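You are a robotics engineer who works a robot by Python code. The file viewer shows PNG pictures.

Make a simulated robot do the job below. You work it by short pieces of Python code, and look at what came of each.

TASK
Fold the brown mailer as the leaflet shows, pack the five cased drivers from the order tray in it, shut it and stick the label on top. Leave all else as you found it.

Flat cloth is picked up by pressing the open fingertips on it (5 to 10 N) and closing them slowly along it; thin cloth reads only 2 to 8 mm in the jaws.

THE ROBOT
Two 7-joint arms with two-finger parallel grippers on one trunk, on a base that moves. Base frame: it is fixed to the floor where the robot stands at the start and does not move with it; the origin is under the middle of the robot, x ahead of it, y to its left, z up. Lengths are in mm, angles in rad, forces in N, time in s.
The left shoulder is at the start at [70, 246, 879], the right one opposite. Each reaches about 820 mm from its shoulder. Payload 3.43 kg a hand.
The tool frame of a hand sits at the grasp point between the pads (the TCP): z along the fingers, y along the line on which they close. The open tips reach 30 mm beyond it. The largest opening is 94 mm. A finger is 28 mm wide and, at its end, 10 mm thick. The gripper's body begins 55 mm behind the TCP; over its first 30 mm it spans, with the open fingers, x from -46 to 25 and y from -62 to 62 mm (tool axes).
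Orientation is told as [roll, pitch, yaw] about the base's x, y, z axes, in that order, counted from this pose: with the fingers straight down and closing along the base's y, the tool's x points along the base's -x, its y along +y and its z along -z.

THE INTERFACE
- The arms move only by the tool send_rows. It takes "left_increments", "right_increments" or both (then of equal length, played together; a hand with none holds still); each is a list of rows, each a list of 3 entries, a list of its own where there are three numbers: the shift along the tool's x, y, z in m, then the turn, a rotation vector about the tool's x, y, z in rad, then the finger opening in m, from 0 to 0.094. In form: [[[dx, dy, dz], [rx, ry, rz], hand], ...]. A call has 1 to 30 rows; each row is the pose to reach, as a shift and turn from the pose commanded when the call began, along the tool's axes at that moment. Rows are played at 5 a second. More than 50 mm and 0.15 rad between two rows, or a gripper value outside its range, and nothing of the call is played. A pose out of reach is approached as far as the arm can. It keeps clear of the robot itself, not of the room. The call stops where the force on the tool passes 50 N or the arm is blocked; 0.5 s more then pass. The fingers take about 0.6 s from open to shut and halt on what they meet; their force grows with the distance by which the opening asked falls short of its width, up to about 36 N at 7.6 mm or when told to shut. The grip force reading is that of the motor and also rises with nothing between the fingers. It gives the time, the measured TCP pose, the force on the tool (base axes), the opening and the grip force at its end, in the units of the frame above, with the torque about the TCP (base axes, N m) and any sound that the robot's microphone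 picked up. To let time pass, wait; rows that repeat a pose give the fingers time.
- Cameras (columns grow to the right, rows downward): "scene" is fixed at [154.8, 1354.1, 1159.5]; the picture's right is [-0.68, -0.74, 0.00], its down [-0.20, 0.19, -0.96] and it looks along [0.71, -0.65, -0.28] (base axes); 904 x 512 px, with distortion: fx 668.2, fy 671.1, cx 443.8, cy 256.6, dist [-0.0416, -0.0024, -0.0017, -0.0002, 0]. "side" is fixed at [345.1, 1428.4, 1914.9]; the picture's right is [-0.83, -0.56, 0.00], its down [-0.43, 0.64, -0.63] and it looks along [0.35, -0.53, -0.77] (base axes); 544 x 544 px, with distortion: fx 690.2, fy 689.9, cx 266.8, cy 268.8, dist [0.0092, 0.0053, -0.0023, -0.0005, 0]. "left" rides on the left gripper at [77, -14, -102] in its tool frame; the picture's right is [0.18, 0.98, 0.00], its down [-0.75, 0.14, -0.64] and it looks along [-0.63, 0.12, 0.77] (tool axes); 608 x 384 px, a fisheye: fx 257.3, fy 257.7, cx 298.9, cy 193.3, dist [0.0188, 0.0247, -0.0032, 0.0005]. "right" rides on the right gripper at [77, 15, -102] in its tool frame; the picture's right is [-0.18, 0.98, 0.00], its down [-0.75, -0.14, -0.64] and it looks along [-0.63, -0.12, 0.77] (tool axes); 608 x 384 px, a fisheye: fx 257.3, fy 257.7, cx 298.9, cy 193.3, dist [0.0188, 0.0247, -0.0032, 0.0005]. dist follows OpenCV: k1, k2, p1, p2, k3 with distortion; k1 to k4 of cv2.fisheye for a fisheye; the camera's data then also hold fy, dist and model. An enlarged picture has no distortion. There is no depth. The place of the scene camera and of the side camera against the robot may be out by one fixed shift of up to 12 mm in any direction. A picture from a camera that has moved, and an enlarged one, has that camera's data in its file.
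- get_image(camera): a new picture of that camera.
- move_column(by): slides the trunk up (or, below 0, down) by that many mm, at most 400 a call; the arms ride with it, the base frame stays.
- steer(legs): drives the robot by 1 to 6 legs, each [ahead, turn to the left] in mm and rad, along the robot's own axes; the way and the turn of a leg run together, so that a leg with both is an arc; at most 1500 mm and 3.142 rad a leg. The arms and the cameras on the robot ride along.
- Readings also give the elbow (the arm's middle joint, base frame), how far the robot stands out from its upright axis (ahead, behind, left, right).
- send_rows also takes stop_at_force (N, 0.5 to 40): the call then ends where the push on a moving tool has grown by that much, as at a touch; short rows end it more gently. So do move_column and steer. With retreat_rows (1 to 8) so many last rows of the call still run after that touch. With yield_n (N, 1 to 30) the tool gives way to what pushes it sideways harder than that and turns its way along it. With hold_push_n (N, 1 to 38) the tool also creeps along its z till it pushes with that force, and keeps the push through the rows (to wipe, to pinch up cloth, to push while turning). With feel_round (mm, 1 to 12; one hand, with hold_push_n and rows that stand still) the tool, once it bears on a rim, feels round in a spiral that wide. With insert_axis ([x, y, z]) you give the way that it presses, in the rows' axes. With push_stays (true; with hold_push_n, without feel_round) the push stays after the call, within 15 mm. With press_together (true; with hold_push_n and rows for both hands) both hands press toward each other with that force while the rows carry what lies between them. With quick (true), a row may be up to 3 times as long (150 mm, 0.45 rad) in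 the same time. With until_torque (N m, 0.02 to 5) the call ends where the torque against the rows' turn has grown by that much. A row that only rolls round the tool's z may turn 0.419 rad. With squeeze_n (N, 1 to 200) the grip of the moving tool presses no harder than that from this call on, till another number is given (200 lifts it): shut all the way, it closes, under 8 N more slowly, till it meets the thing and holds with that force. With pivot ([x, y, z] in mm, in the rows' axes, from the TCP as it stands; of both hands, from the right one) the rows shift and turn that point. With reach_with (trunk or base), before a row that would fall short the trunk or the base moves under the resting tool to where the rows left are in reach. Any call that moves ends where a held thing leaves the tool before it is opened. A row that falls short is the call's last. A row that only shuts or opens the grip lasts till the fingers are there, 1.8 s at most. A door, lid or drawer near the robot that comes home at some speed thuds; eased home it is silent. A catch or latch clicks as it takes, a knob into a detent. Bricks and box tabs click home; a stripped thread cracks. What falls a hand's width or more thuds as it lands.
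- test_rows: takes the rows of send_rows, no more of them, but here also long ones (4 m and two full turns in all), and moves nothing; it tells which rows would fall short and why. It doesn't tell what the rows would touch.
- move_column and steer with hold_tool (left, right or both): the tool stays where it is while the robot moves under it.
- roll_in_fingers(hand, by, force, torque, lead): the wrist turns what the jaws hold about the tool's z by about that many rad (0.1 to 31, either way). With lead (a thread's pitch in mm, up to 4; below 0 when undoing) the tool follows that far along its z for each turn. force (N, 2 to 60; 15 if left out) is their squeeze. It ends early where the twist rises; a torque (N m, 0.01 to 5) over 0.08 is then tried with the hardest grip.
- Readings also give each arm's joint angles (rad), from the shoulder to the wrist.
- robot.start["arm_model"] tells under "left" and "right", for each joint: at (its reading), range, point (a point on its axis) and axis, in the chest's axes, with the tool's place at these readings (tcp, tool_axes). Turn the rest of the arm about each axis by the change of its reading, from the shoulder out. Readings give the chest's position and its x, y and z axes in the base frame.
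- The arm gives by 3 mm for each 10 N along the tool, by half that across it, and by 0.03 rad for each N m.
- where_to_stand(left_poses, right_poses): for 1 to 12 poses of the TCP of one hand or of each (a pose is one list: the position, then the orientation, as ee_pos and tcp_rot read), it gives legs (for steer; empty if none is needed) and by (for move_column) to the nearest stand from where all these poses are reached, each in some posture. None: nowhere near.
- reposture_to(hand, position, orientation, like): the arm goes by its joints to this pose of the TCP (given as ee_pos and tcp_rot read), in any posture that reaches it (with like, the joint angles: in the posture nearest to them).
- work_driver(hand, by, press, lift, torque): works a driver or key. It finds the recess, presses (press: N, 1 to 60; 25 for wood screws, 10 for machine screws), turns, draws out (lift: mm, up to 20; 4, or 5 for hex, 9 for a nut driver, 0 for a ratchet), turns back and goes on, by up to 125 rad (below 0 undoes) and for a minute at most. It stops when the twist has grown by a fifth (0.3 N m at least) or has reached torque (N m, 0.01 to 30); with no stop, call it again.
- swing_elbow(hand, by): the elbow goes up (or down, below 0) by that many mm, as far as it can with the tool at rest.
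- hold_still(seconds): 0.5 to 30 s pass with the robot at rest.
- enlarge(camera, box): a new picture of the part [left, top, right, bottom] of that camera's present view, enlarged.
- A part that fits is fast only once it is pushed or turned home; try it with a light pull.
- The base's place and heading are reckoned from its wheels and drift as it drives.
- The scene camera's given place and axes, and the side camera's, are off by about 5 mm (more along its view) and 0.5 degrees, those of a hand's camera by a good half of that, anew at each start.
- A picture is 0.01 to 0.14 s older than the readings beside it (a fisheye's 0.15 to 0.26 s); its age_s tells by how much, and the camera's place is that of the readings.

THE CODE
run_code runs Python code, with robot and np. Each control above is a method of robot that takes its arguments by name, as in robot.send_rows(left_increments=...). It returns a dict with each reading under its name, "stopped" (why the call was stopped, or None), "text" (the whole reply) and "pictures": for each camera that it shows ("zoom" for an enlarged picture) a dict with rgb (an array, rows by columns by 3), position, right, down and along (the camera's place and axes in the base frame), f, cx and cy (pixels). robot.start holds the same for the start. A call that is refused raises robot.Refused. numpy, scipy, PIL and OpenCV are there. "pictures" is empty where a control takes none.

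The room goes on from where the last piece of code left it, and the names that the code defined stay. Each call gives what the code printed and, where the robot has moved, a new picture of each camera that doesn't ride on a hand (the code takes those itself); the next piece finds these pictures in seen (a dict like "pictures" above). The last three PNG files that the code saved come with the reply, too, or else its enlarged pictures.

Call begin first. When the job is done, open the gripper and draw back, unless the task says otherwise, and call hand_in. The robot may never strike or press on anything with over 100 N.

Request:
begin()

```text
The code runs in /workdir/runs/start0.
time: 0.0
left_ee_pos: [390.4, 452.5, 999.1]
left_tcp_rot: [-0.001, -0.002, -0.001]
left_ft_force: [-0.4, -0.2, -0.1]
left_torque: [0.01, 0.01, 0.02]
left_width: 94.0
left_grasp_force: 0.0
left_joint angles: [2.96, -0.147, -0.782, 1.545, 0.846, -1.908, -0.152]
left_elbow: [144.1, 224.1, 1159.8]
right_ee_pos: [482.4, 82.3, 973.7]
right_tcp_rot: [0.002, -0.003, -0.002]
right_ft_force: [0.1, -0.3, 0.4]
right_torque: [-0.01, 0.0, -0.01]
right_width: 93.9
right_grasp_force: 0.1
right_joint angles: [2.335, -0.182, 1.244, 0.794, 1.604, 2.258, -3.007]
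right_elbow: [278.2, -169.1, 1067.2]
trunk travel left (down, up): [-459.0, 381.0]
robot x, y, heading: [-1.6, 1.6, 0.003]
stands out: [537.0, 272.0, 513.0, 309.0]
chest position: [-0.2, 0.1, 879.6]
chest axes: [[1.0, 0.0, -0.0001], [0.0, 1.0, -0.0002], [0.0001, 0.0002, 1.0]]
at 0 s; pictures: scene, side
```

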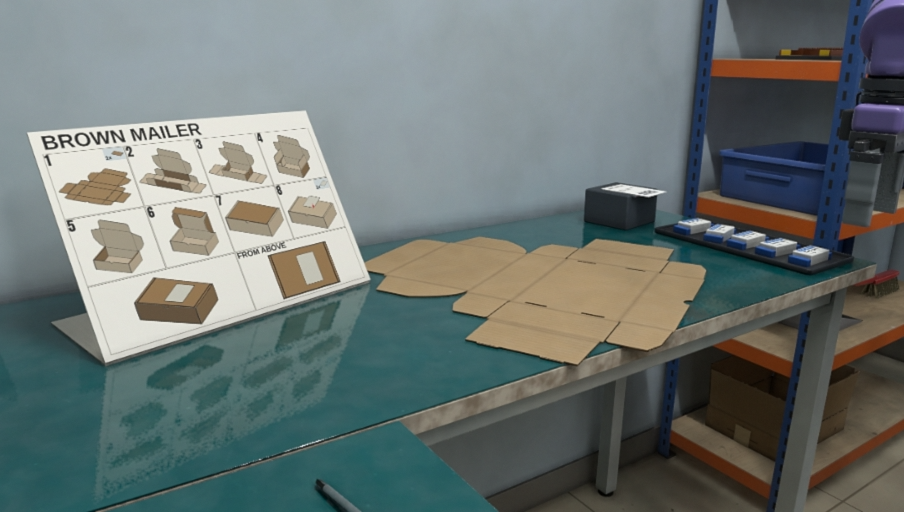

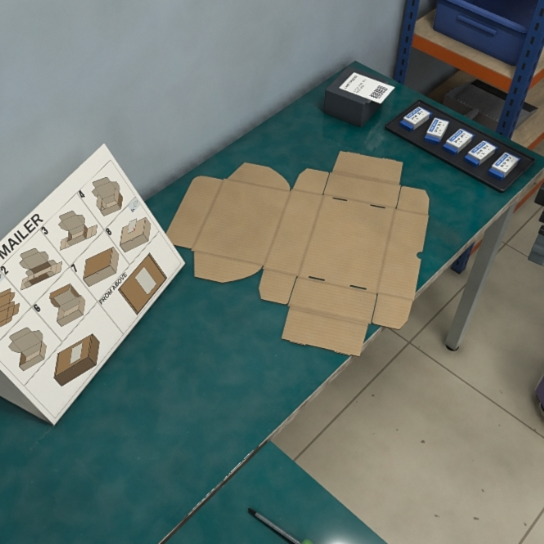

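```python
from PIL import Image
import os
print(robot.start.keys())
print(robot.start['arm_model'])
def save(p,name):
    Image.fromarray(p['rgb']).save(name)
for i,b in enumerate([[30,110,200,230],[170,110,340,230],[50,200,380,360]]):
    r=robot.enlarge(camera='scene',box=b)
    save(r['pictures']['zoom'],f'z{i}.png')
    print(r['pictures']['zoom']['rgb'].shape)
```

```text
dict_keys(['stopped', 'text', 'time', 'left_ee_pos', 'left_tcp_rot', 'left_ft_force', 'left_torque', 'left_width', 'left_grasp_force', 'left_joint angles', 'left_elbow', 'right_ee_pos', 'right_tcp_rot', 'right_ft_force', 'right_torque', 'right_width', 'right_grasp_force', 'right_joint angles', 'right_elbow', 'trunk travel left (down, up)', 'robot x, y, heading', 'stands out', 'chest position', 'chest axes', 'pictures', 'arm_model'])
{'left': {'at': [2.96008, -0.14748, -0.78156, 1.54444, 0.84683, -1.90852, -0.15115], 'range': [[-1.15192, 2.96706], [-0.40143, 2.56563], [-2.56563, 2.56563], [0.03491, 2.51327], [-2.86234, 2.86234], [-2.86234, 2.86234], [-3.00197, 3.00197]], 'point': [[69.9, 176.9, 0.1], [69.9, 246.1, 0.1], [85.4, 233.4, 84.6], [142.8, 224.2, 281.0], [224.7, 293.5, 309.8], [388.8, 451.0, 309.7], [388.9, 451.0, 254.7]], 'axis': [[0.0, -1.0, -0.0002], [-0.9836, 0.0, 0.1804], [-0.1784, 0.147, -0.9729], [-0.674, 0.7021, 0.2297], [-0.7213, -0.6927, 0.0005], [0.1293, -0.8564, 0.4999], [-0.0013, -0.0005, 1.0]], 'slides': [False, False, False, False, False, False, False], 'tcp': [389.0, 451.1, 119.7], 'tool_axes': [[-1.0, 0.0005, -0.0013], [0.0005, 1.0, 0.0005], [0.0013, 0.0005, -1.0]]}, 'right': {'at': [2.33438, -0.18082, 1.24407, 0.79378, 1.60448, 2.25846, -3.00685], 'range': [[-1.15192, 2.96706], [-0.40143, 2.56563], [-2.56563, 2.56563], [0.03491, 2.51327], [-2.86234, 2.86234], [-2.86234, 2.86234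], [-3.00197, 3.00197]], 'point': [[69.9, -177.2, 0.0], [69.9, -246.4, 0.0], [131.6, -230.8, 59.1], [278.5, -166.7, 186.7], [352.4, -97.7, 232.7], [481.7, 82.0, 284.6], [481.8, 82.1, 229.6]], 'axis': [[0.0, -1.0, -0.0002], [0.6916, 0.0001, -0.7223], [0.7105, 0.1798, 0.6804], [-0.6967, 0.3156, 0.6442], [0.5687, 0.7903, 0.2279], [-0.1142, 0.859, -0.4991], [0.0016, 0.0015, -1.0]], 'slides': [False, False, False, False, False, False, False], 'tcp': [482.0, 82.3, 94.6], 'tool_axes': [[-1.0, 0.0015, -0.0016], [0.0015, 1.0, 0.0015], [0.0016, 0.0015, -1.0]]}}
(513, 904, 3)
(513, 904, 3)
(513, 904, 3)
at 0 s; pictures: z0.png, z1.png, z2.png
```

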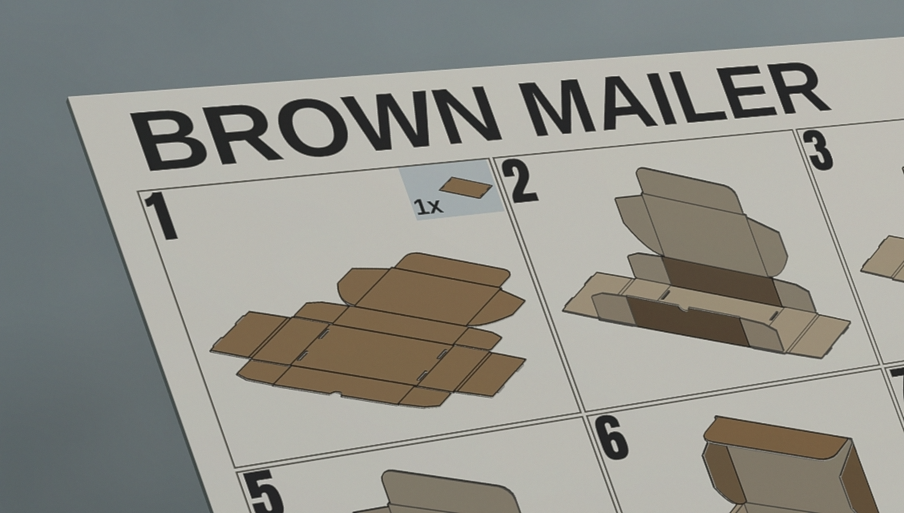

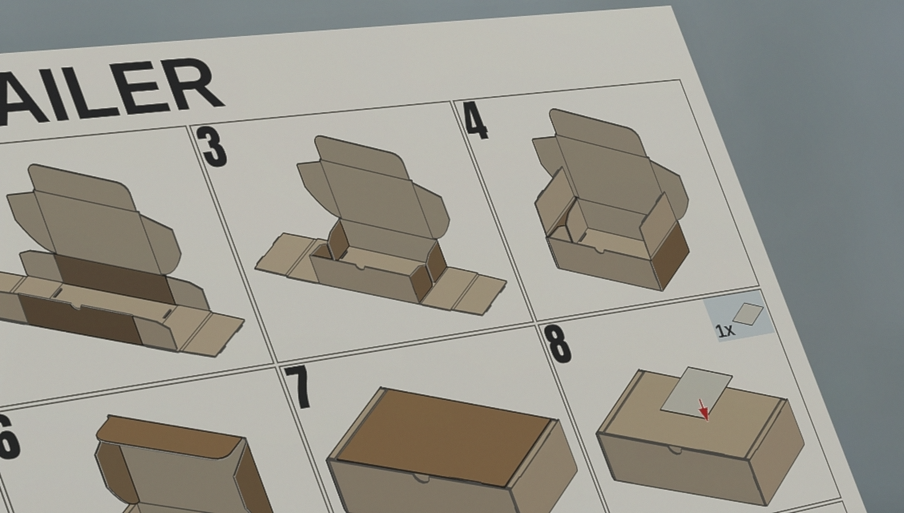

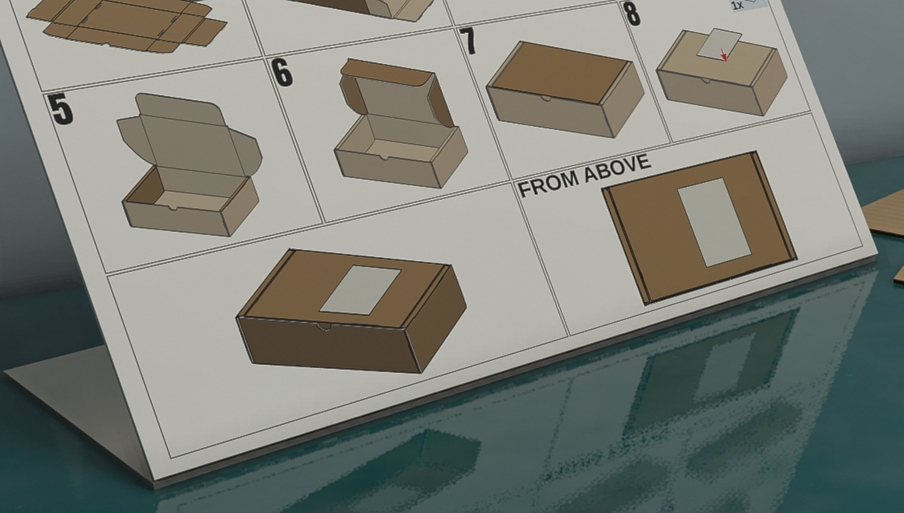

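```python
ims=[]
for b in [[128,135,215,200],[195,130,275,190],[255,125,325,185],[80,210,160,280],[155,200,235,265],[215,180,345,245]]:
    r=robot.enlarge(camera='scene',box=b)
    ims.append(r['pictures']['zoom']['rgb'])
for i in range(3):
    Image.fromarray(np.vstack(ims[2*i:2*i+2])).save(f'z{i}.png')
```

```text
at 0 s; pictures: z0.png, z1.png, z2.png
```

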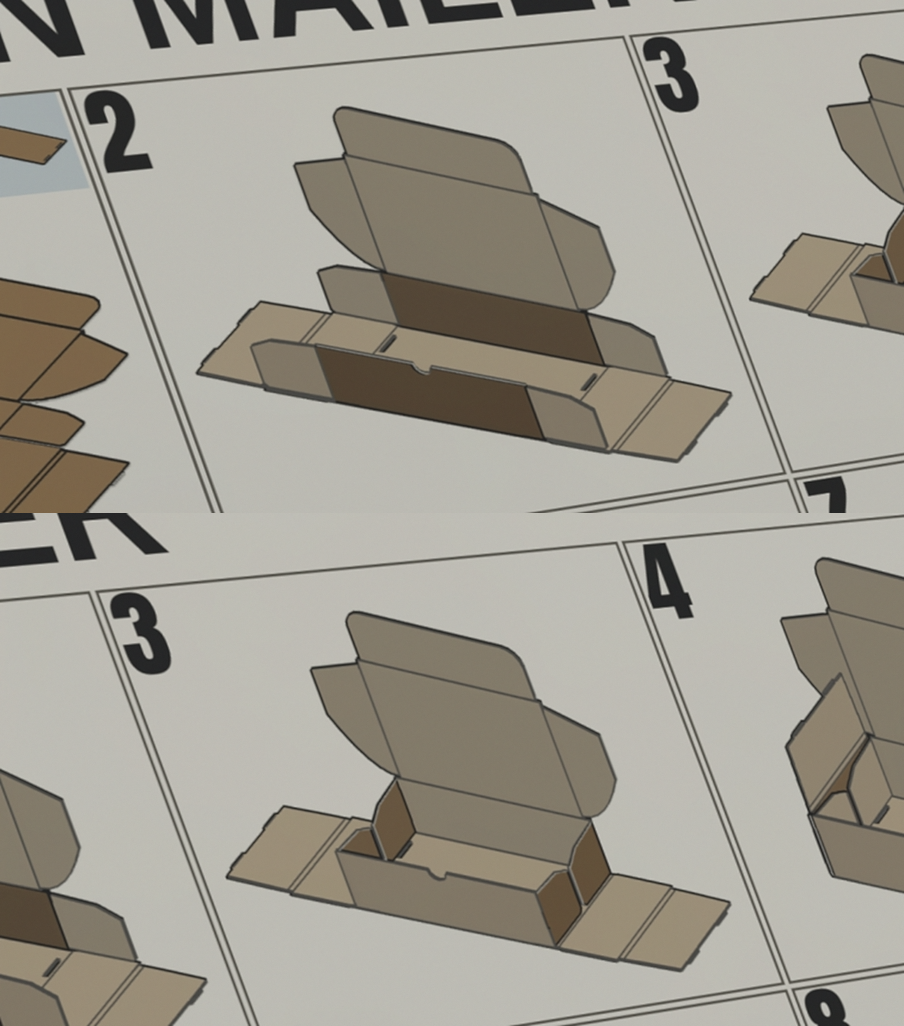

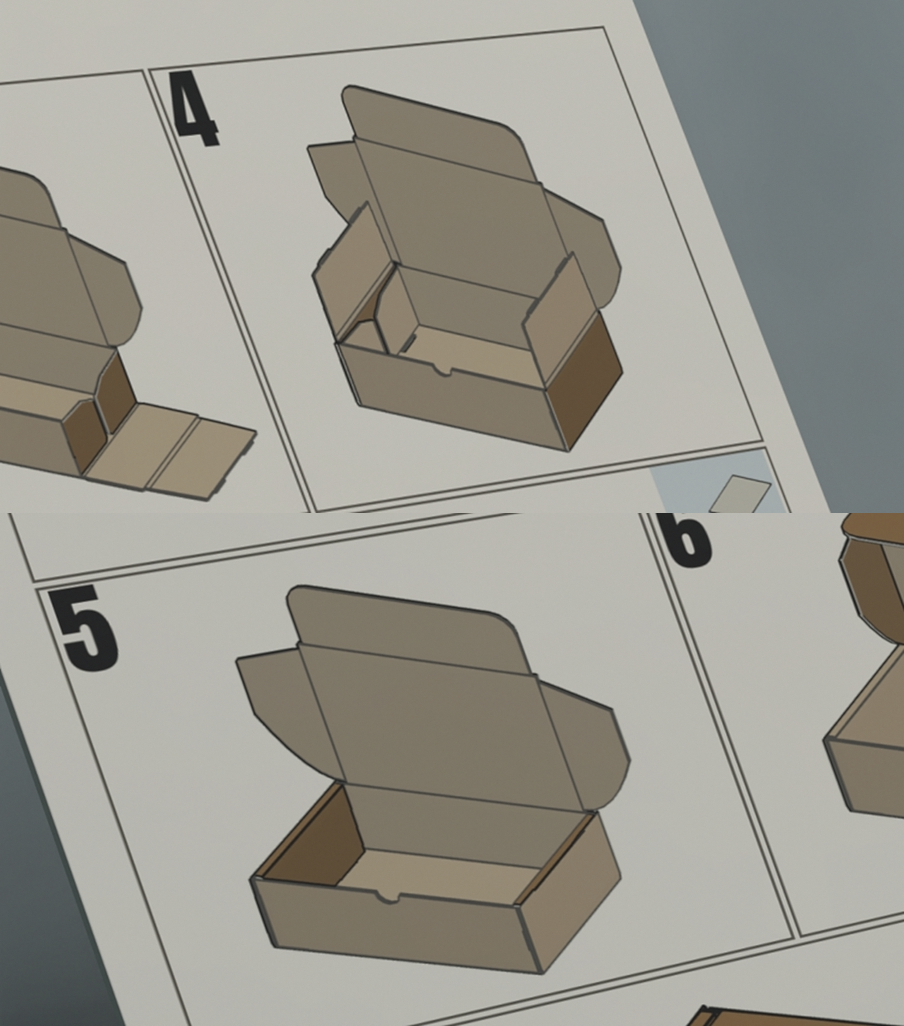

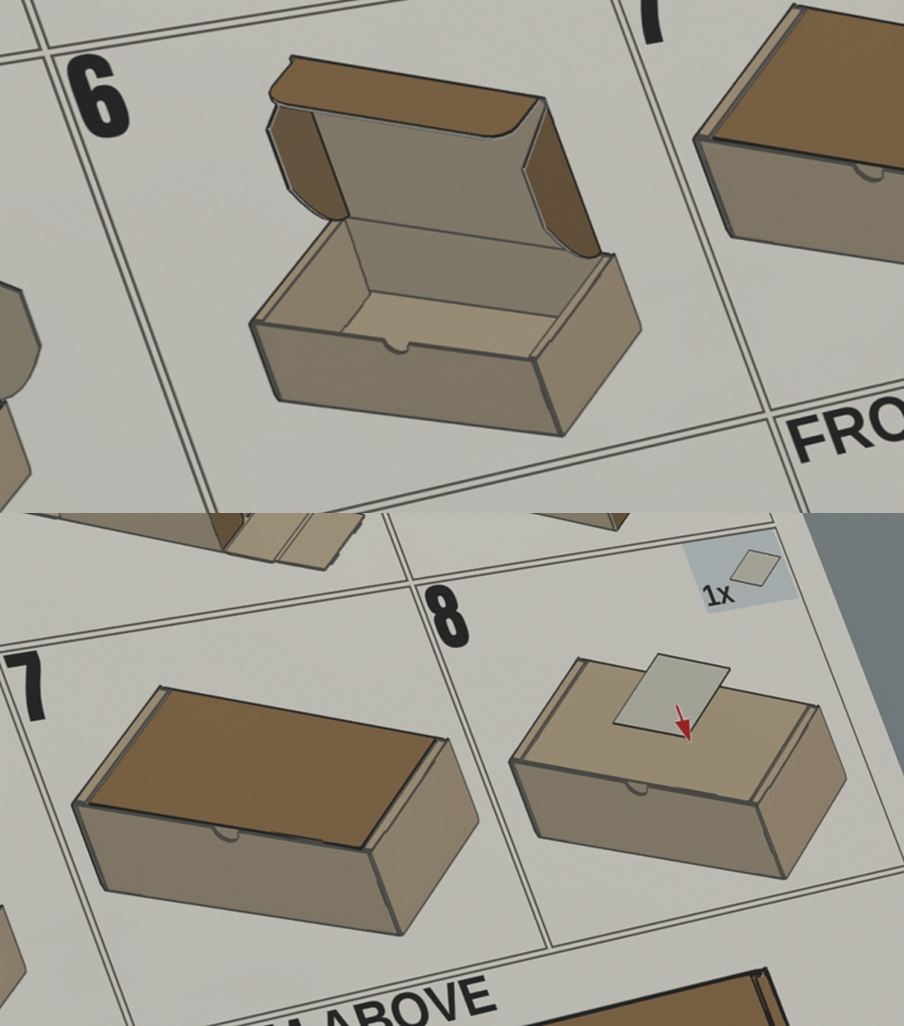

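```python
for i,(c,b) in enumerate([('side',[160,130,440,370]),('side',[310,50,544,210]),('scene',[570,160,880,290])]):
    r=robot.enlarge(camera=c,box=b)
    save(r['pictures']['zoom'],f'z{i}.png')
    print({k:v for k,v in r['pictures']['zoom'].items() if k!='rgb'})
```

```text
{'position': array([ 345.1, 1428.4, 1914.9]), 'right': array([-0.8314, -0.5557,  0.    ]), 'down': array([-0.43  ,  0.6434, -0.6333]), 'along': array([ 0.3519, -0.5266, -0.7739]), 'f': 1340.5, 'cx': 207.3, 'cy': 308.1, 'age_s': 0.039}
{'position': array([ 345.1, 1428.4, 1914.9]), 'right': array([-0.8314, -0.5557,  0.    ]), 'down': array([-0.43  ,  0.6434, -0.6333]), 'along': array([ 0.3519, -0.5266, -0.7739]), 'f': 1607.4, 'cx': -100.6, 'cy': 594.1, 'age_s': 0.039}
{'position': array([ 154.8, 1354.1, 1159.5]), 'right': array([-0.6762, -0.7367,  0.    ]), 'down': array([-0.2047,  0.1879, -0.9606]), 'along': array([ 0.7077, -0.6496, -0.2779]), 'f': 1895.8, 'cx': -358.7, 'cy': 346.0, 'age_s': 0.016}
at 0 s; pictures: z0.png, z1.png, z2.png
```

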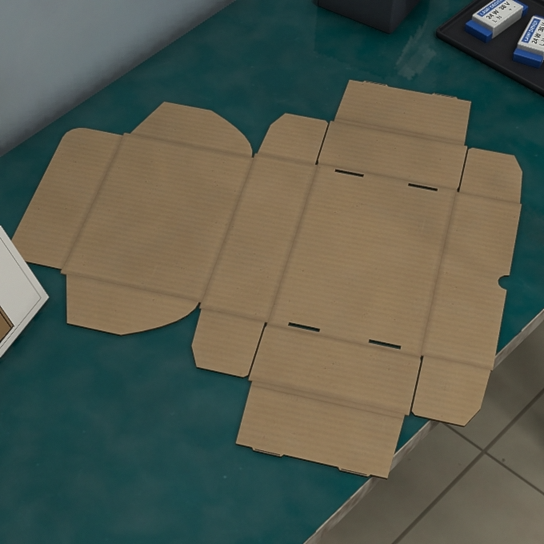

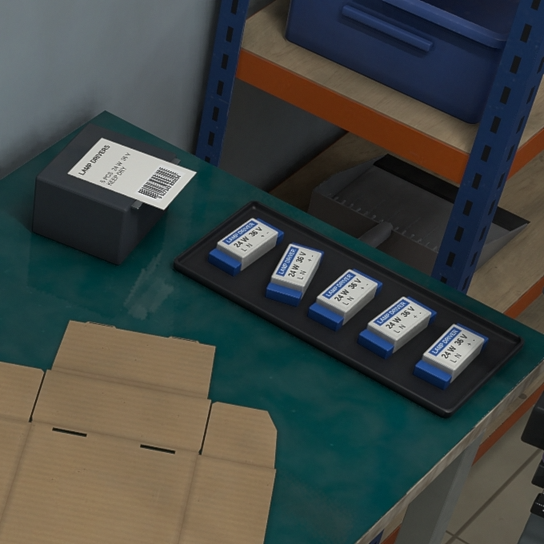

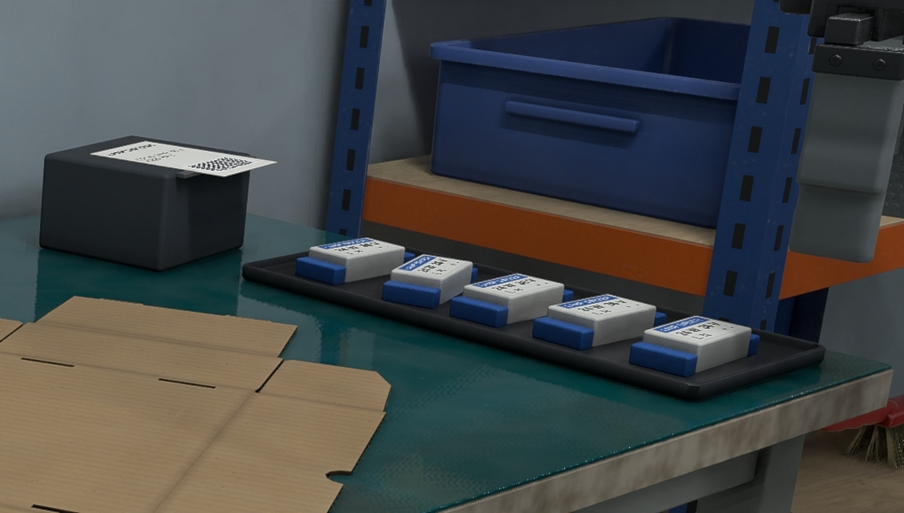

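```python
import cv2, time
from scipy.spatial.transform import Rotation as Rot
np.set_printoptions(precision=3,suppress=True,linewidth=160)
def ray(p,u,v):
    fx=p['f']; fy=p.get('fy',fx)
    if 'dist' in p and p['dist'] is not None:
        K=np.array([[fx,0,p['cx']],[0,fy,p['cy']],[0,0,1.]])
        pt=np.array([[[u,v]]],float)
        if 'fish' in str(p.get('model','')):
            x,y=cv2.fisheye.undistortPoints(pt,K,np.array(p['dist'],float).reshape(4,1))[0,0]
        else:
            x,y=cv2.undistortPoints(pt,K,np.array(p['dist'],float))[0,0]
    else:
        x,y=(u-p['cx'])/fx,(v-p['cy'])/fy
    d=x*np.array(p['right'])+y*np.array(p['down'])+np.array(p['along'])
    return np.array(p['position'],float),d/np.linalg.norm(d)
def proj(p,P):
    P=np.atleast_2d(np.array(P,float))-np.array(p['position'])
    C=P@np.array([p['right'],p['down'],p['along']]).T
    fx=p['f']; fy=p.get('fy',fx)
    K=np.array([[fx,0,p['cx']],[0,fy,p['cy']],[0,0,1.]])
    if 'dist' in p and p['dist'] is not None:
        if 'fish' in str(p.get('model','')):
            r=np.hypot(C[:,0],C[:,1])+1e-12; th=np.arctan2(r,C[:,2]); k=p['dist']
            td=th*(1+k[0]*th**2+k[1]*th**4+k[2]*th**6+k[3]*th**8)
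            return np.c_[fx*td*C[:,0]/r+p['cx'],fy*td*C[:,1]/r+p['cy']]
        return cv2.projectPoints(C.reshape(-1,1,3),np.zeros(3),np.zeros(3),K,np.array(p['dist'],float))[0].reshape(-1,2)
    return np.c_[fx*C[:,0]/C[:,2]+p['cx'],fy*C[:,1]/C[:,2]+p['cy']]
def onz(p,u,v,z):
    o,d=ray(p,u,v); return o+d*(z-o[2])/d[2]
def tri(*obs):
    A=np.zeros((3,3));b=np.zeros(3);rs=[]
    for p,u,v in obs:
        o,d=ray(p,u,v);M=np.eye(3)-np.outer(d,d);A+=M;b+=M@o;rs.append((o,M))
    X=np.linalg.solve(A,b)
    return X,[round(float(np.linalg.norm(M@(X-o))),1) for o,M in rs]
def pic(c): return robot.get_image(camera=c)['pictures'][c]
def zoom(c,b): return robot.enlarge(camera=c,box=[int(x) for x in b])['pictures']['zoom']
S0=robot.start['pictures']
print({k:v for k,v in S0['scene'].items() if k!='rgb'})
L=pic('left');R_=pic('right')
print({k:v for k,v in L.items() if k!='rgb'})
save(L,'l.png');save(R_,'r.png')
for a,b in [((577,364),(360,355)),((467,339),(281,339)),((597,239),(340,151)),((673,249),(403,162)),((806,273),(503,191))]:
    print(tri((S0['scene'],*a),(S0['side'],*b)))
```

```text
{'position': array([ 154.8, 1354.1, 1159.5]), 'right': array([-0.676, -0.737,  0.   ]), 'down': array([-0.205,  0.188, -0.961]), 'along': array([ 0.708, -0.65 , -0.278]), 'f': 668.2, 'cx': 443.8, 'cy': 256.6, 'fy': 671.1, 'dist': array([-0.042, -0.002, -0.002, -0.   ,  0.   ]), 'model': 'radial', 'age_s': 0.016}
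{'position': array([ 310.9,  437.3, 1100.6]), 'right': array([-0.185,  0.983,  0.   ]), 'down': array([0.753, 0.141, 0.643]), 'along': array([ 0.632,  0.119, -0.766]), 'f': 257.3, 'cx': 298.9, 'cy': 193.3, 'fy': 257.7, 'dist': array([ 0.019,  0.025, -0.003,  0.001]), 'model': 'fisheye', 'age_s': 0.229}
(array([580.724, 755.96 , 819.751]), [4.3, 4.3])
(array([720.592, 804.926, 820.791]), [7.8, 7.8])
(array([889.141, 285.758, 827.855]), [9.5, 9.5])
(array([748.762, 240.741, 828.317]), [7.1, 7.1])
(array([521.266, 205.126, 827.277]), [4.0, 4.0])
at 0 s; pictures: l.png, r.png
```

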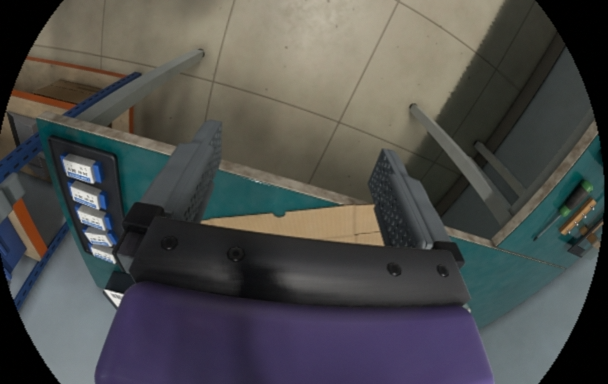

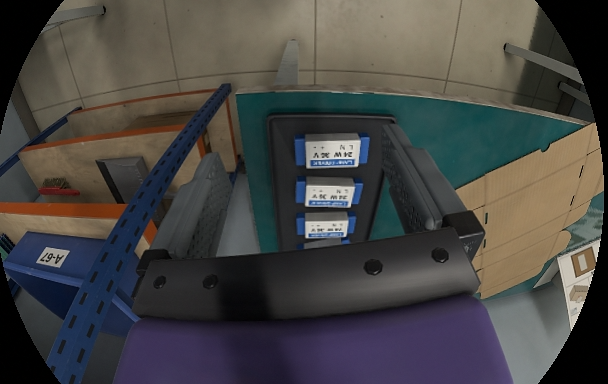

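```python
from PIL import ImageDraw
def rect(p,z,x0,x1,y0,y1,s=1.0,grid=50,name=None):
    # top view: up = +x, left = +y
    xs=np.arange(x1,x0,-1/s); ys=np.arange(y1,y0,-1/s)
    X,Y=np.meshgrid(xs,ys,indexing='ij')
    uv=proj(p,np.c_[X.ravel(),Y.ravel(),np.full(X.size,z)]).astype(np.float32)
    im=cv2.remap(p['rgb'],uv[:,0].reshape(X.shape),uv[:,1].reshape(X.shape),cv2.INTER_CUBIC)
    I=Image.fromarray(im); d=ImageDraw.Draw(I,'RGBA')
    if grid:
        for x in np.arange(np.ceil(x0/grid)*grid,x1,grid):
            d.line([(0,(x1-x)*s),(I.size[0],(x1-x)*s)],fill=(255,255,0,60)); d.text((2,(x1-x)*s),str(int(x)),fill=(255,255,0,255))
        for y in np.arange(np.ceil(y0/grid)*grid,y1,grid):
            d.line([((y1-y)*s,0),((y1-y)*s,I.size[1])],fill=(255,255,0,60)); d.text(((y1-y)*s+2,2),str(int(y)),fill=(255,255,0,255))
    if name: I.save(name)
    return I
rect(S0['side'],820,300,1350,-100,1300,0.8,100,'a.png')
zs=zoom('side',[160,130,440,370])
rect(zs,820,480,1250,150,900,1.3,50,'b.png')
rect(S0['scene'],820,300,1350,-100,1300,0.8,100,'c.png')
```

```text
at 0 s; pictures: a.png, b.png, c.png
```

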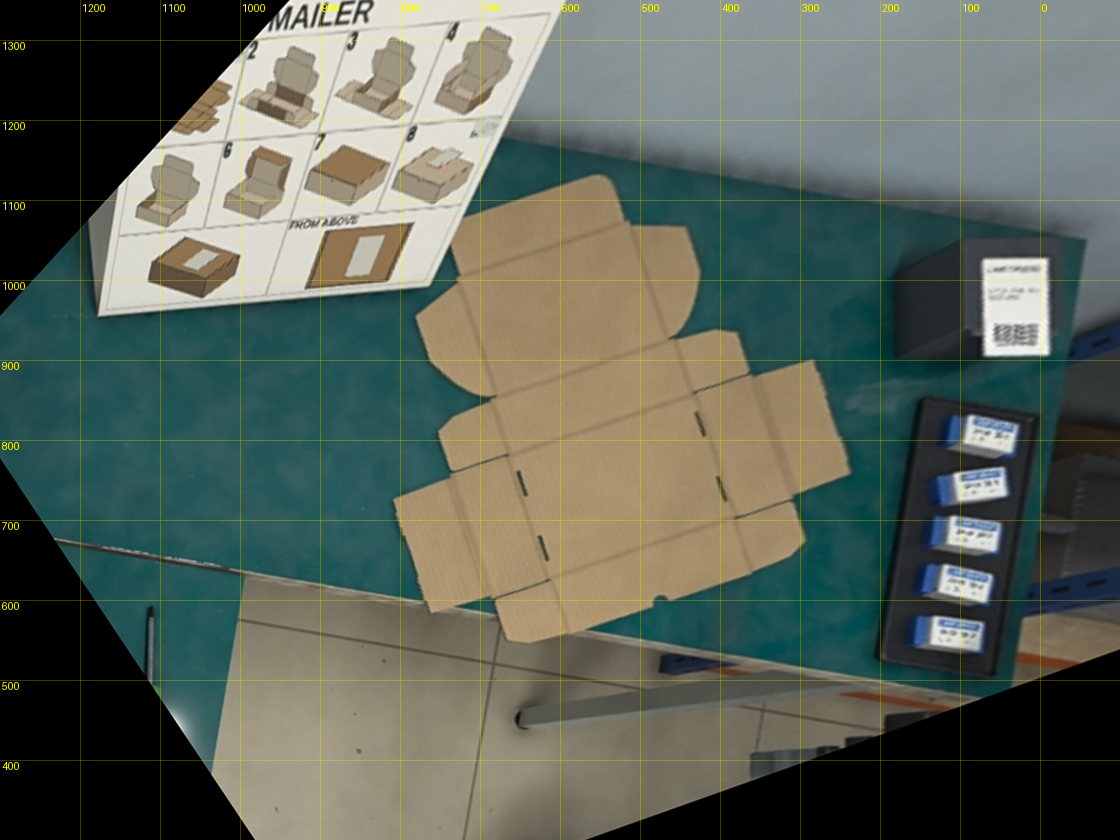

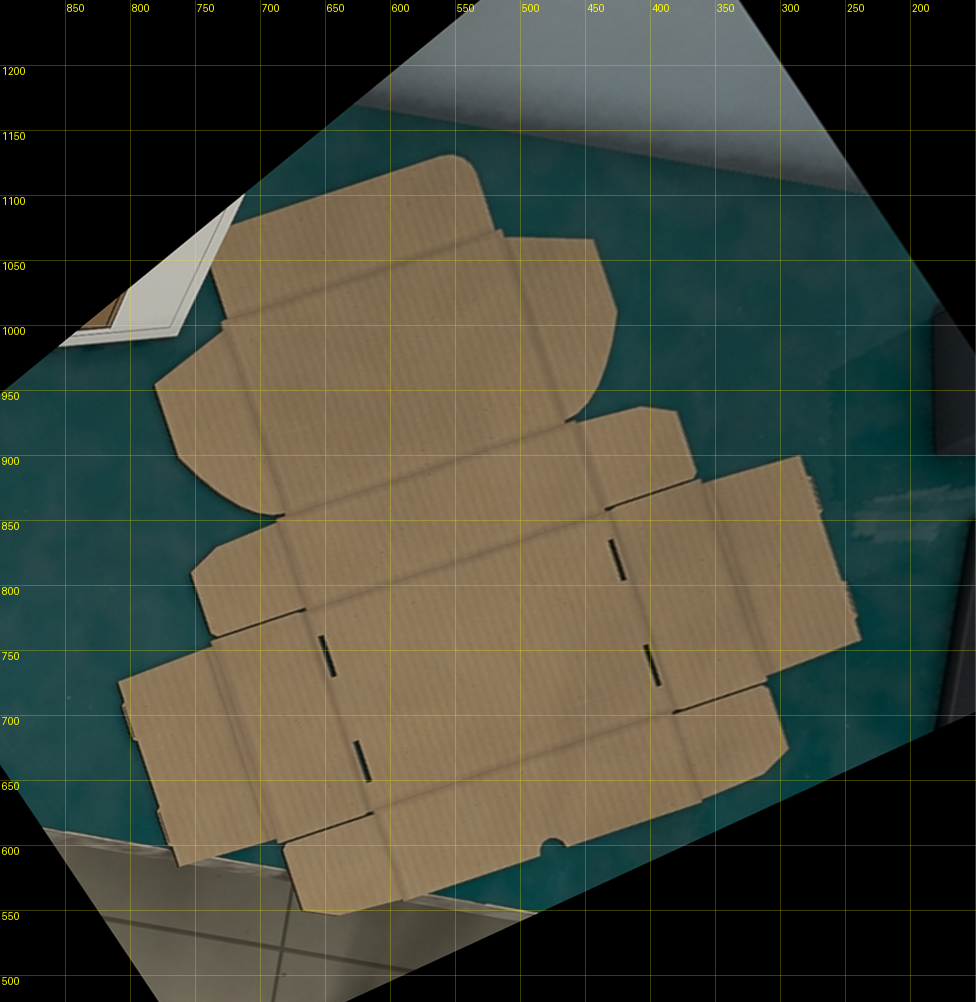

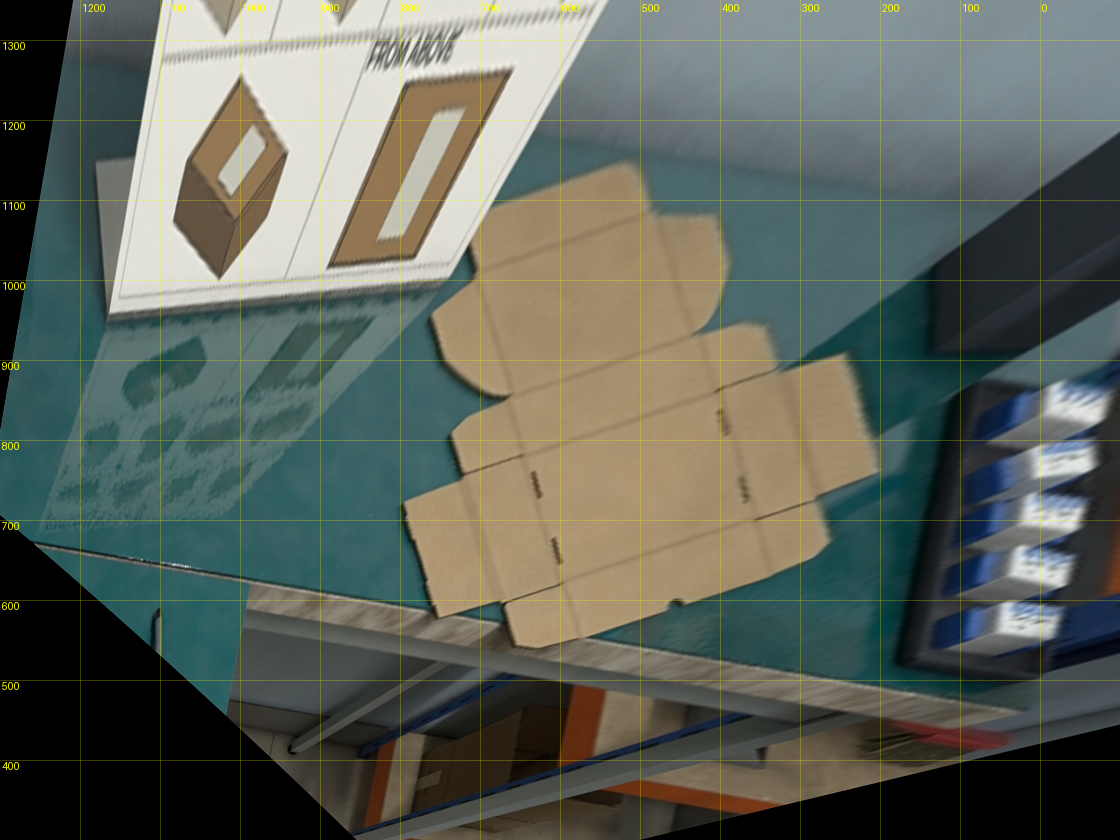

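```python
for i,b in enumerate([[440,290,600,380],[560,280,720,370],[360,225,540,315]]):
    save(zoom('scene',b),f'z{i}.png')
```

```text
at 0 s; pictures: z0.png, z1.png, z2.png
```

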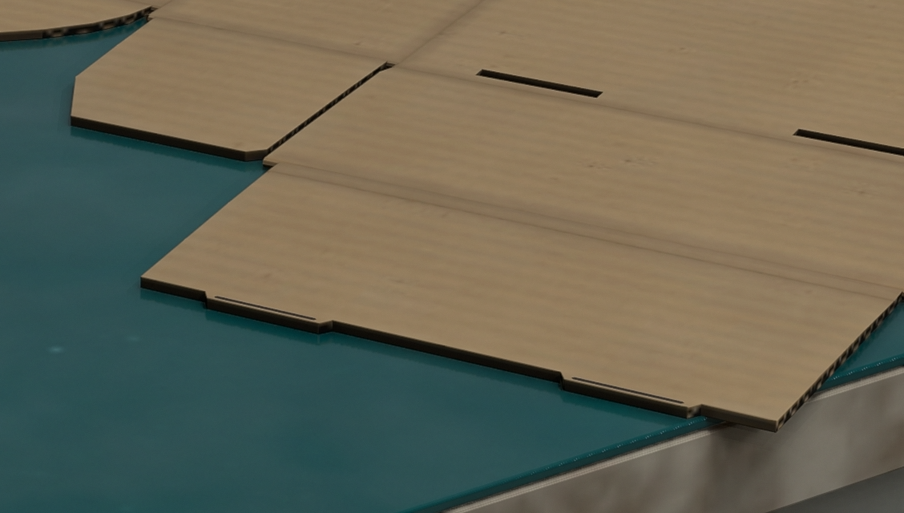

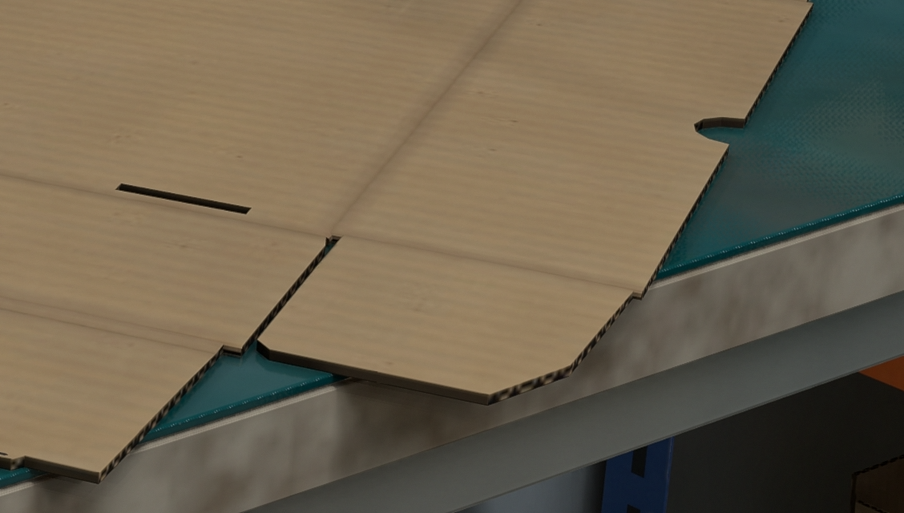

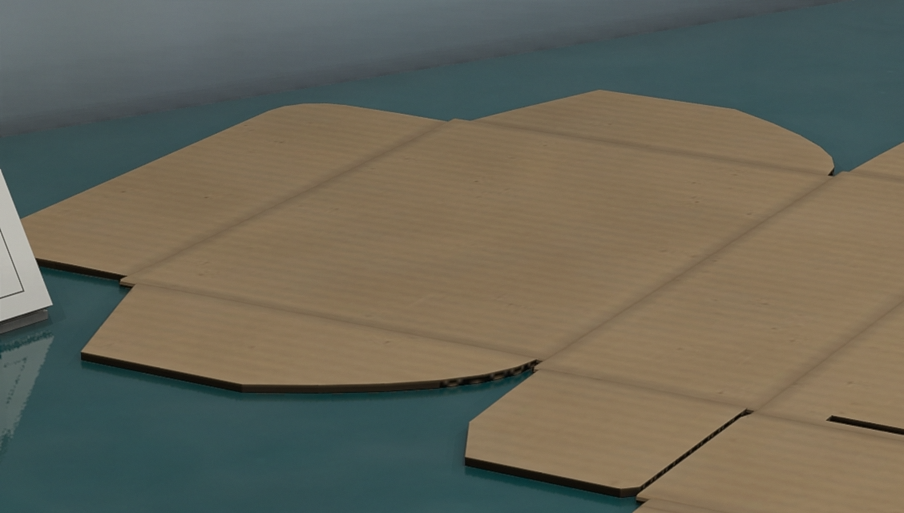

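```python
R0=np.diag([-1.,1,-1])
ST=dict(robot.start)
def upd(r):
    for k,v in r.items():
        if k not in('pictures',): ST[k]=v
    return r
def rpy2R(a): return Rot.from_euler('xyz',a).as_matrix()@R0
def R2rpy(R): return Rot.from_matrix(R@R0).as_euler('xyz')
def pose(h): return np.array(ST[h+'_ee_pos'],float),rpy2R(ST[h+'_tcp_rot'])
AM=robot.start['arm_model']
def fk(h,q,full=False):
    m=AM[h]; R=np.eye(3); t=np.zeros(3); pts=[];axs=[]
    for i in range(7):
        a=np.array(m['axis'][i]);a=a/np.linalg.norm(a);p=np.array(m['point'][i])
        pts.append(R@p+t);axs.append(R@a)
        Ri=Rot.from_rotvec(a*(q[i]-m['at'][i])).as_matrix()
        t=t+R@(p-Ri@p);R=R@Ri
    P=R@np.array(m['tcp'])+t; Rt=R@np.array(m['tool_axes']).T
    return (P,Rt,np.array(pts),np.array(axs)) if full else (P,Rt)
def chest(): return np.array(ST['chest position'],float),np.array(ST['chest axes'],float).T
for h in('left','right'):
    P,Rt=fk(h,ST[h+'_joint angles']);c,Rc=chest();print(c+Rc@P,pose(h)[0]);
r=upd(robot.move_column(by=300));print(r['text'])
```

```text
[388.591 451.532 998.903] [390.4 452.5 999.1]
[481.591  82.805 974.059] [482.4  82.3 973.7]
time: 4.0
left_ee_pos: [388.9, 450.8, 1297.5]
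left_tcp_rot: [-0.001, 0.0, -0.001]
left_ft_force: [-1.0, -1.3, -1.3]
left_torque: [0.03, -0.03, -0.02]
left_width: 94.0
left_grasp_force: 0.0
left_joint angles: [2.96, -0.145, -0.782, 1.543, 0.846, -1.909, -0.15]
left_elbow: [143.5, 224.6, 1459.7]
right_ee_pos: [481.3, 82.3, 1272.7]
right_tcp_rot: [0.002, -0.003, -0.002]
right_ft_force: [0.0, 0.3, 0.1]
right_torque: [0.0, 0.01, 0.01]
right_width: 93.9
right_grasp_force: 0.1
right_joint angles: [2.334, -0.185, 1.248, 0.787, 1.597, 2.265, -3.011]
right_elbow: [276.1, -168.5, 1364.6]
trunk travel left (down, up): [-759.0, 81.0]
robot x, y, heading: [-1.6, 1.6, 0.003]
stands out: [537.0, 272.0, 514.0, 309.0]
chest position: [0.3, 1.0, 1178.5]
chest axes: [[1.0, 0.0, -0.0002], [0.0, 1.0, -0.0002], [0.0002, 0.0002, 1.0]]
at 4 s; pictures: scene, side
```

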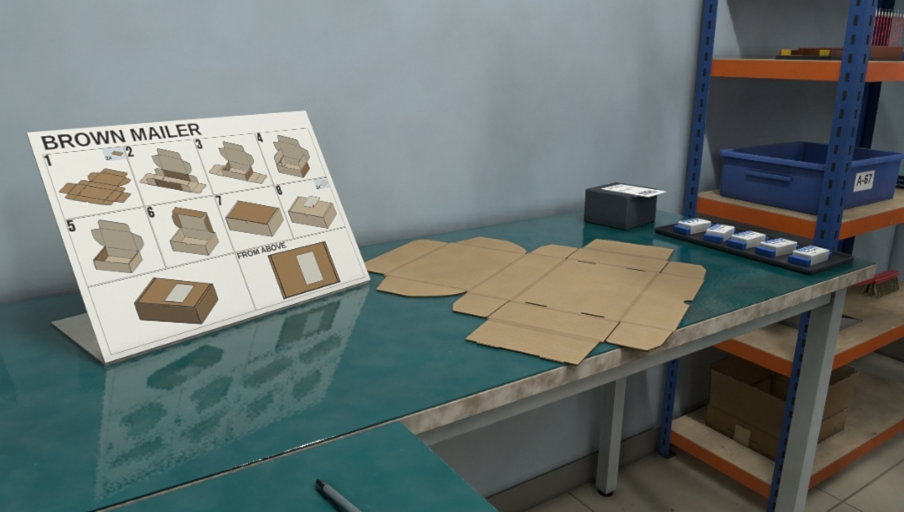

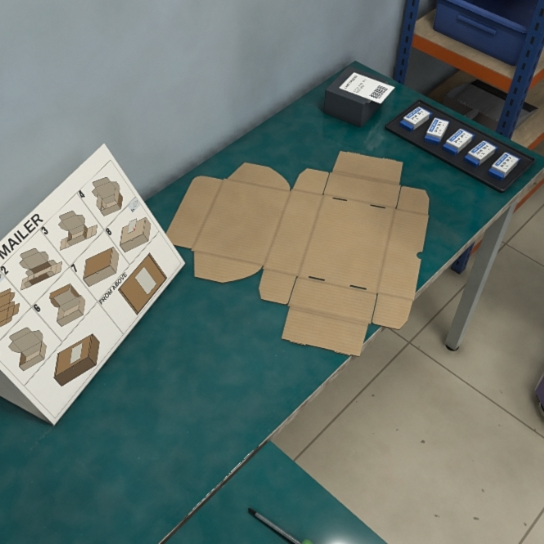

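```python
from scipy.optimize import least_squares
def lim(h): return np.array(AM[h]['range'])
def ik(h,P,R,q0,c=None,Rc=None,w=0.002,iters=60,marg=0.03):
    if c is None: c,Rc=chest()
    Pl=Rc.T@(np.array(P)-c); Rl=Rc.T@R; q=np.array(q0,float); L=lim(h); mid=L.mean(1); half=(L[:,1]-L[:,0])/2
    for it in range(iters):
        p,r,pts,axs=fk(h,q,True)
        e=np.r_[(Pl-p)/300,Rot.from_matrix(Rl@r.T).as_rotvec()]
        J=np.vstack([np.cross(axs,p-pts).T/300,axs.T])
        Ji=J.T@np.linalg.inv(J@J.T+1e-3*np.eye(6))
        dq=Ji@e
        if w and it<iters-8:
            g=-((q-mid)/half)**5*w*30
            dq=dq+(np.eye(7)-Ji@J)@g
        n=np.abs(dq).max()
        if n>0.4:dq*=0.4/n
        q=np.clip(q+dq,L[:,0]+marg,L[:,1]-marg)
        if n<1e-4:break
    p,r,pts,axs=fk(h,q,True)
    err=np.linalg.norm(Pl-p)+300*np.linalg.norm(Rot.from_matrix(Rl@r.T).as_rotvec())
    return q,err,c+Rc@pts[3]
def iks(h,P,R,n=20,c=None,Rc=None,seed=0):
    rng=np.random.default_rng(seed);L=lim(h);out=[]
    for i in range(n):
        q,e,el=ik(h,P,R,rng.uniform(L[:,0],L[:,1]),c,Rc)
        if e<2 and not any(np.abs(q-o[0]).max()<0.5 for o in out): out.append((q,np.min(np.minimum(q-L[:,0],L[:,1]-q)),el))
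    return sorted(out,key=lambda o:-o[1])
c0=np.array([0,0,1180.]);I3=np.eye(3)
t0=time.time()
for P in([450,100,860],[400,250,860],[550,0,860]):
  for yaw in(0,np.pi/2,-np.pi/2,np.pi):
    s=iks('left',P,rpy2R([0,0,yaw]),10,c0,I3)
    print(P,round(yaw,2))
    for o in s[:3]:print('   ',o[0],round(o[1],2),o[2].round())
print(time.time()-t0)
save(pic('left'),'l.png');save(pic('right'),'r.png')
```

```text
[450, 100, 860] 0
    [ 1.854  0.457  0.874  1.836 -1.134 -1.131  1.555] 0.68 [ 334.  353. 1237.]
    [ 1.522  0.616  1.256  1.836  1.007  1.486 -2.325] 0.68 [ 322.  391. 1159.]
    [ 2.107  0.176  0.555  1.836  1.898  0.764 -2.235] 0.58 [ 330.  282. 1306.]
[450, 100, 860] 1.57
    [ 1.238  0.653  1.574  1.836  0.725  1.744 -0.906] 0.68 [ 304.  399. 1099.]
    [ 0.615  0.447  2.283  1.836 -0.129  2.391 -1.532] 0.28 [242. 351. 970.]
[450, 100, 860] -1.57
    [ 1.779  0.508  0.963  1.836 -1.177 -1.221  0.022] 0.68 [ 332.  366. 1218.]
    [0.823 0.569 2.04  1.836 0.238 2.141 1.899] 0.53 [ 268.  380. 1015.]
    [ 2.14   0.122  0.509  1.836 -0.77  -0.709 -0.334] 0.52 [ 327.  267. 1314.]
[450, 100, 860] 3.14
    [ 1.922  0.401  0.793  1.836 -1.087 -1.045 -1.628] 0.68 [ 335.  340. 1255.]
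    [0.688 0.499 2.196 1.836 0.017 2.296 0.156] 0.37 [252. 364. 986.]
[400, 250, 860] 0
    [ 1.753  1.116  0.961  2.135 -1.364 -1.362  1.417] 0.38 [ 219.  496. 1191.]
    [ 1.439  1.177  1.307  2.135  0.871  1.517 -2.581] 0.38 [ 205.  503. 1154.]
    [ 2.338  0.432  0.179  2.136  1.844  0.543 -2.355] 0.38 [ 281.  363. 1343.]
[400, 250, 860] 1.57
    [ 1.242  1.189  1.52   2.136  0.797  1.599 -1.062] 0.38 [ 197.  504. 1135.]
    [ 2.362 -0.216 -0.103  2.136 -2.443  0.37  -2.351] 0.19 [ 290.  187. 1361.]
    [-1.122  2.15  -2.487  2.136  1.174  1.167 -0.834] 0.03 [ 237.  478. 1234.]
[400, 250, 860] -1.57
    [ 1.778  1.109  0.934  2.135 -1.362 -1.348 -0.157] 0.38 [ 221.  495. 1194.]
    [0.553 1.087 2.275 2.136 0.468 1.931 1.829] 0.29 [ 167.  492. 1059.]
    [ 2.37  -0.122 -0.062  2.136  0.591 -0.31  -1.95 ] 0.28 [ 292.  213. 1366.]
[400, 250, 860] 3.14
    [ 1.16   1.19   1.609  2.136 -1.398 -1.632 -1.677] 0.38 [ 194.  504. 1127.]
    [ 1.988  1.012  0.691  2.136 -1.334 -1.195 -1.761] 0.38 [ 234.  482. 1228.]
    [1.157 1.19  1.612 2.136 0.764 1.633 0.486] 0.38 [ 194.  504. 1127.]
[550, 0, 860] 0
    [ 1.512  0.131  1.252  1.159  1.22   1.482 -2.546] 0.46 [ 360.  256. 1154.]
    [ 1.779 -0.032  0.797  1.159  1.844  1.161 -2.534] 0.37 [ 357.  216. 1220.]
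    [ 1.21   0.157  1.719  1.159  0.636  1.823 -2.728] 0.27 [ 343.  263. 1082.]
[550, 0, 860] 1.57
    [ 1.193  0.155  1.744  1.16   0.604  1.841 -1.171] 0.56 [ 342.  262. 1078.]
[550, 0, 860] -1.57
    [ 1.242  0.161  1.669  1.159 -1.329 -1.787 -0.018] 0.56 [ 346.  264. 1089.]
    [1.138 0.143 1.83  1.16  0.492 1.903 1.921] 0.54 [ 337.  259. 1065.]
    [ 1.74   0.004  0.87   1.16  -0.741 -1.21  -0.285] 0.4 [ 359.  225. 1210.]
[550, 0, 860] 3.14
    [1.178 0.152 1.767 1.16  0.574 1.858 0.387] 0.55 [ 341.  261. 1074.]
    [ 1.682  0.048  0.974  1.16  -0.841 -1.281 -1.8  ] 0.45 [ 360.  236. 1196.]
4.512669801712036
at 4 s; pictures: l.png, r.png
```

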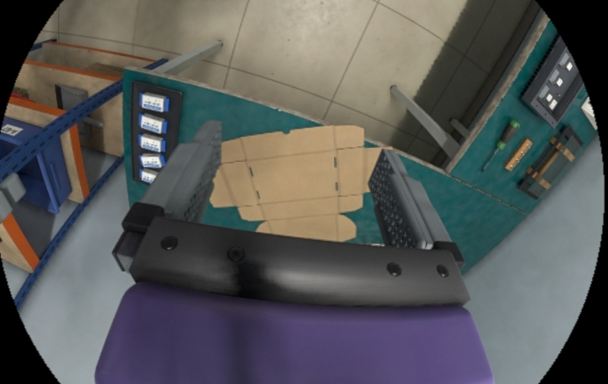

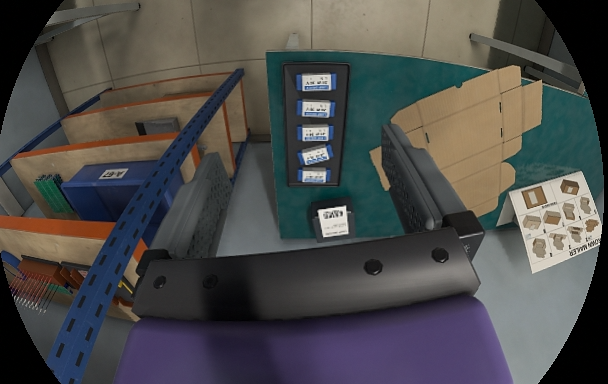

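```python
TH=np.radians(-9.6)
def drive_to(x,y,th):
    x0,y0,h0=ST['robot x, y, heading']
    a=np.arctan2(y-y0,x-x0); d=np.hypot(x-x0,y-y0)
    w=lambda t:(t+np.pi)%(2*np.pi)-np.pi
    if abs(w(a-h0))>np.pi/2+0.3: a=w(a+np.pi); d=-d
    legs=[[0,float(w(a-h0))],[float(d),0],[0,float(w(th-a))]]
    r=upd(robot.steer(legs=legs)); print(legs,r['stopped'],ST['robot x, y, heading']); return r
r=drive_to(215,560,TH); print(r['text'])
```

```text
[[0, 1.1977695362712888], [598.9374925649587, 0], [0, -1.3683211444627443]] None [249.7, 557.1, -0.166]
time: 13.8
left_ee_pos: [709.7, 937.7, 1298.6]
left_tcp_rot: [0.001, -0.001, -0.167]
left_ft_force: [-0.7, -0.2, 0.3]
left_torque: [-0.02, 0.04, 0.0]
left_width: 94.0
left_grasp_force: 0.0
left_joint angles: [2.962, -0.145, -0.778, 1.543, 0.845, -1.911, -0.147]
left_elbow: [427.7, 755.4, 1460.7]
right_ee_pos: [738.3, 558.8, 1273.5]
right_tcp_rot: [0.002, -0.003, -0.17]
right_ft_force: [-0.5, -0.1, -0.1]
right_torque: [-0.01, -0.02, -0.02]
right_width: 93.9
right_grasp_force: 0.1
right_joint angles: [2.334, -0.182, 1.248, 0.791, 1.597, 2.265, -3.011]
right_elbow: [496.9, 347.5, 1365.4]
trunk travel left (down, up): [-758.0, 82.0]
robot x, y, heading: [249.7, 557.1, -0.166]
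stands out: [537.0, 272.0, 514.0, 309.0]
chest position: [249.2, 558.3, 1177.7]
chest axes: [[0.986, -0.167, 0.0], [0.167, 0.986, -0.0004], [0.0, 0.0004, 1.0]]
at 14 s; pictures: scene, side
```

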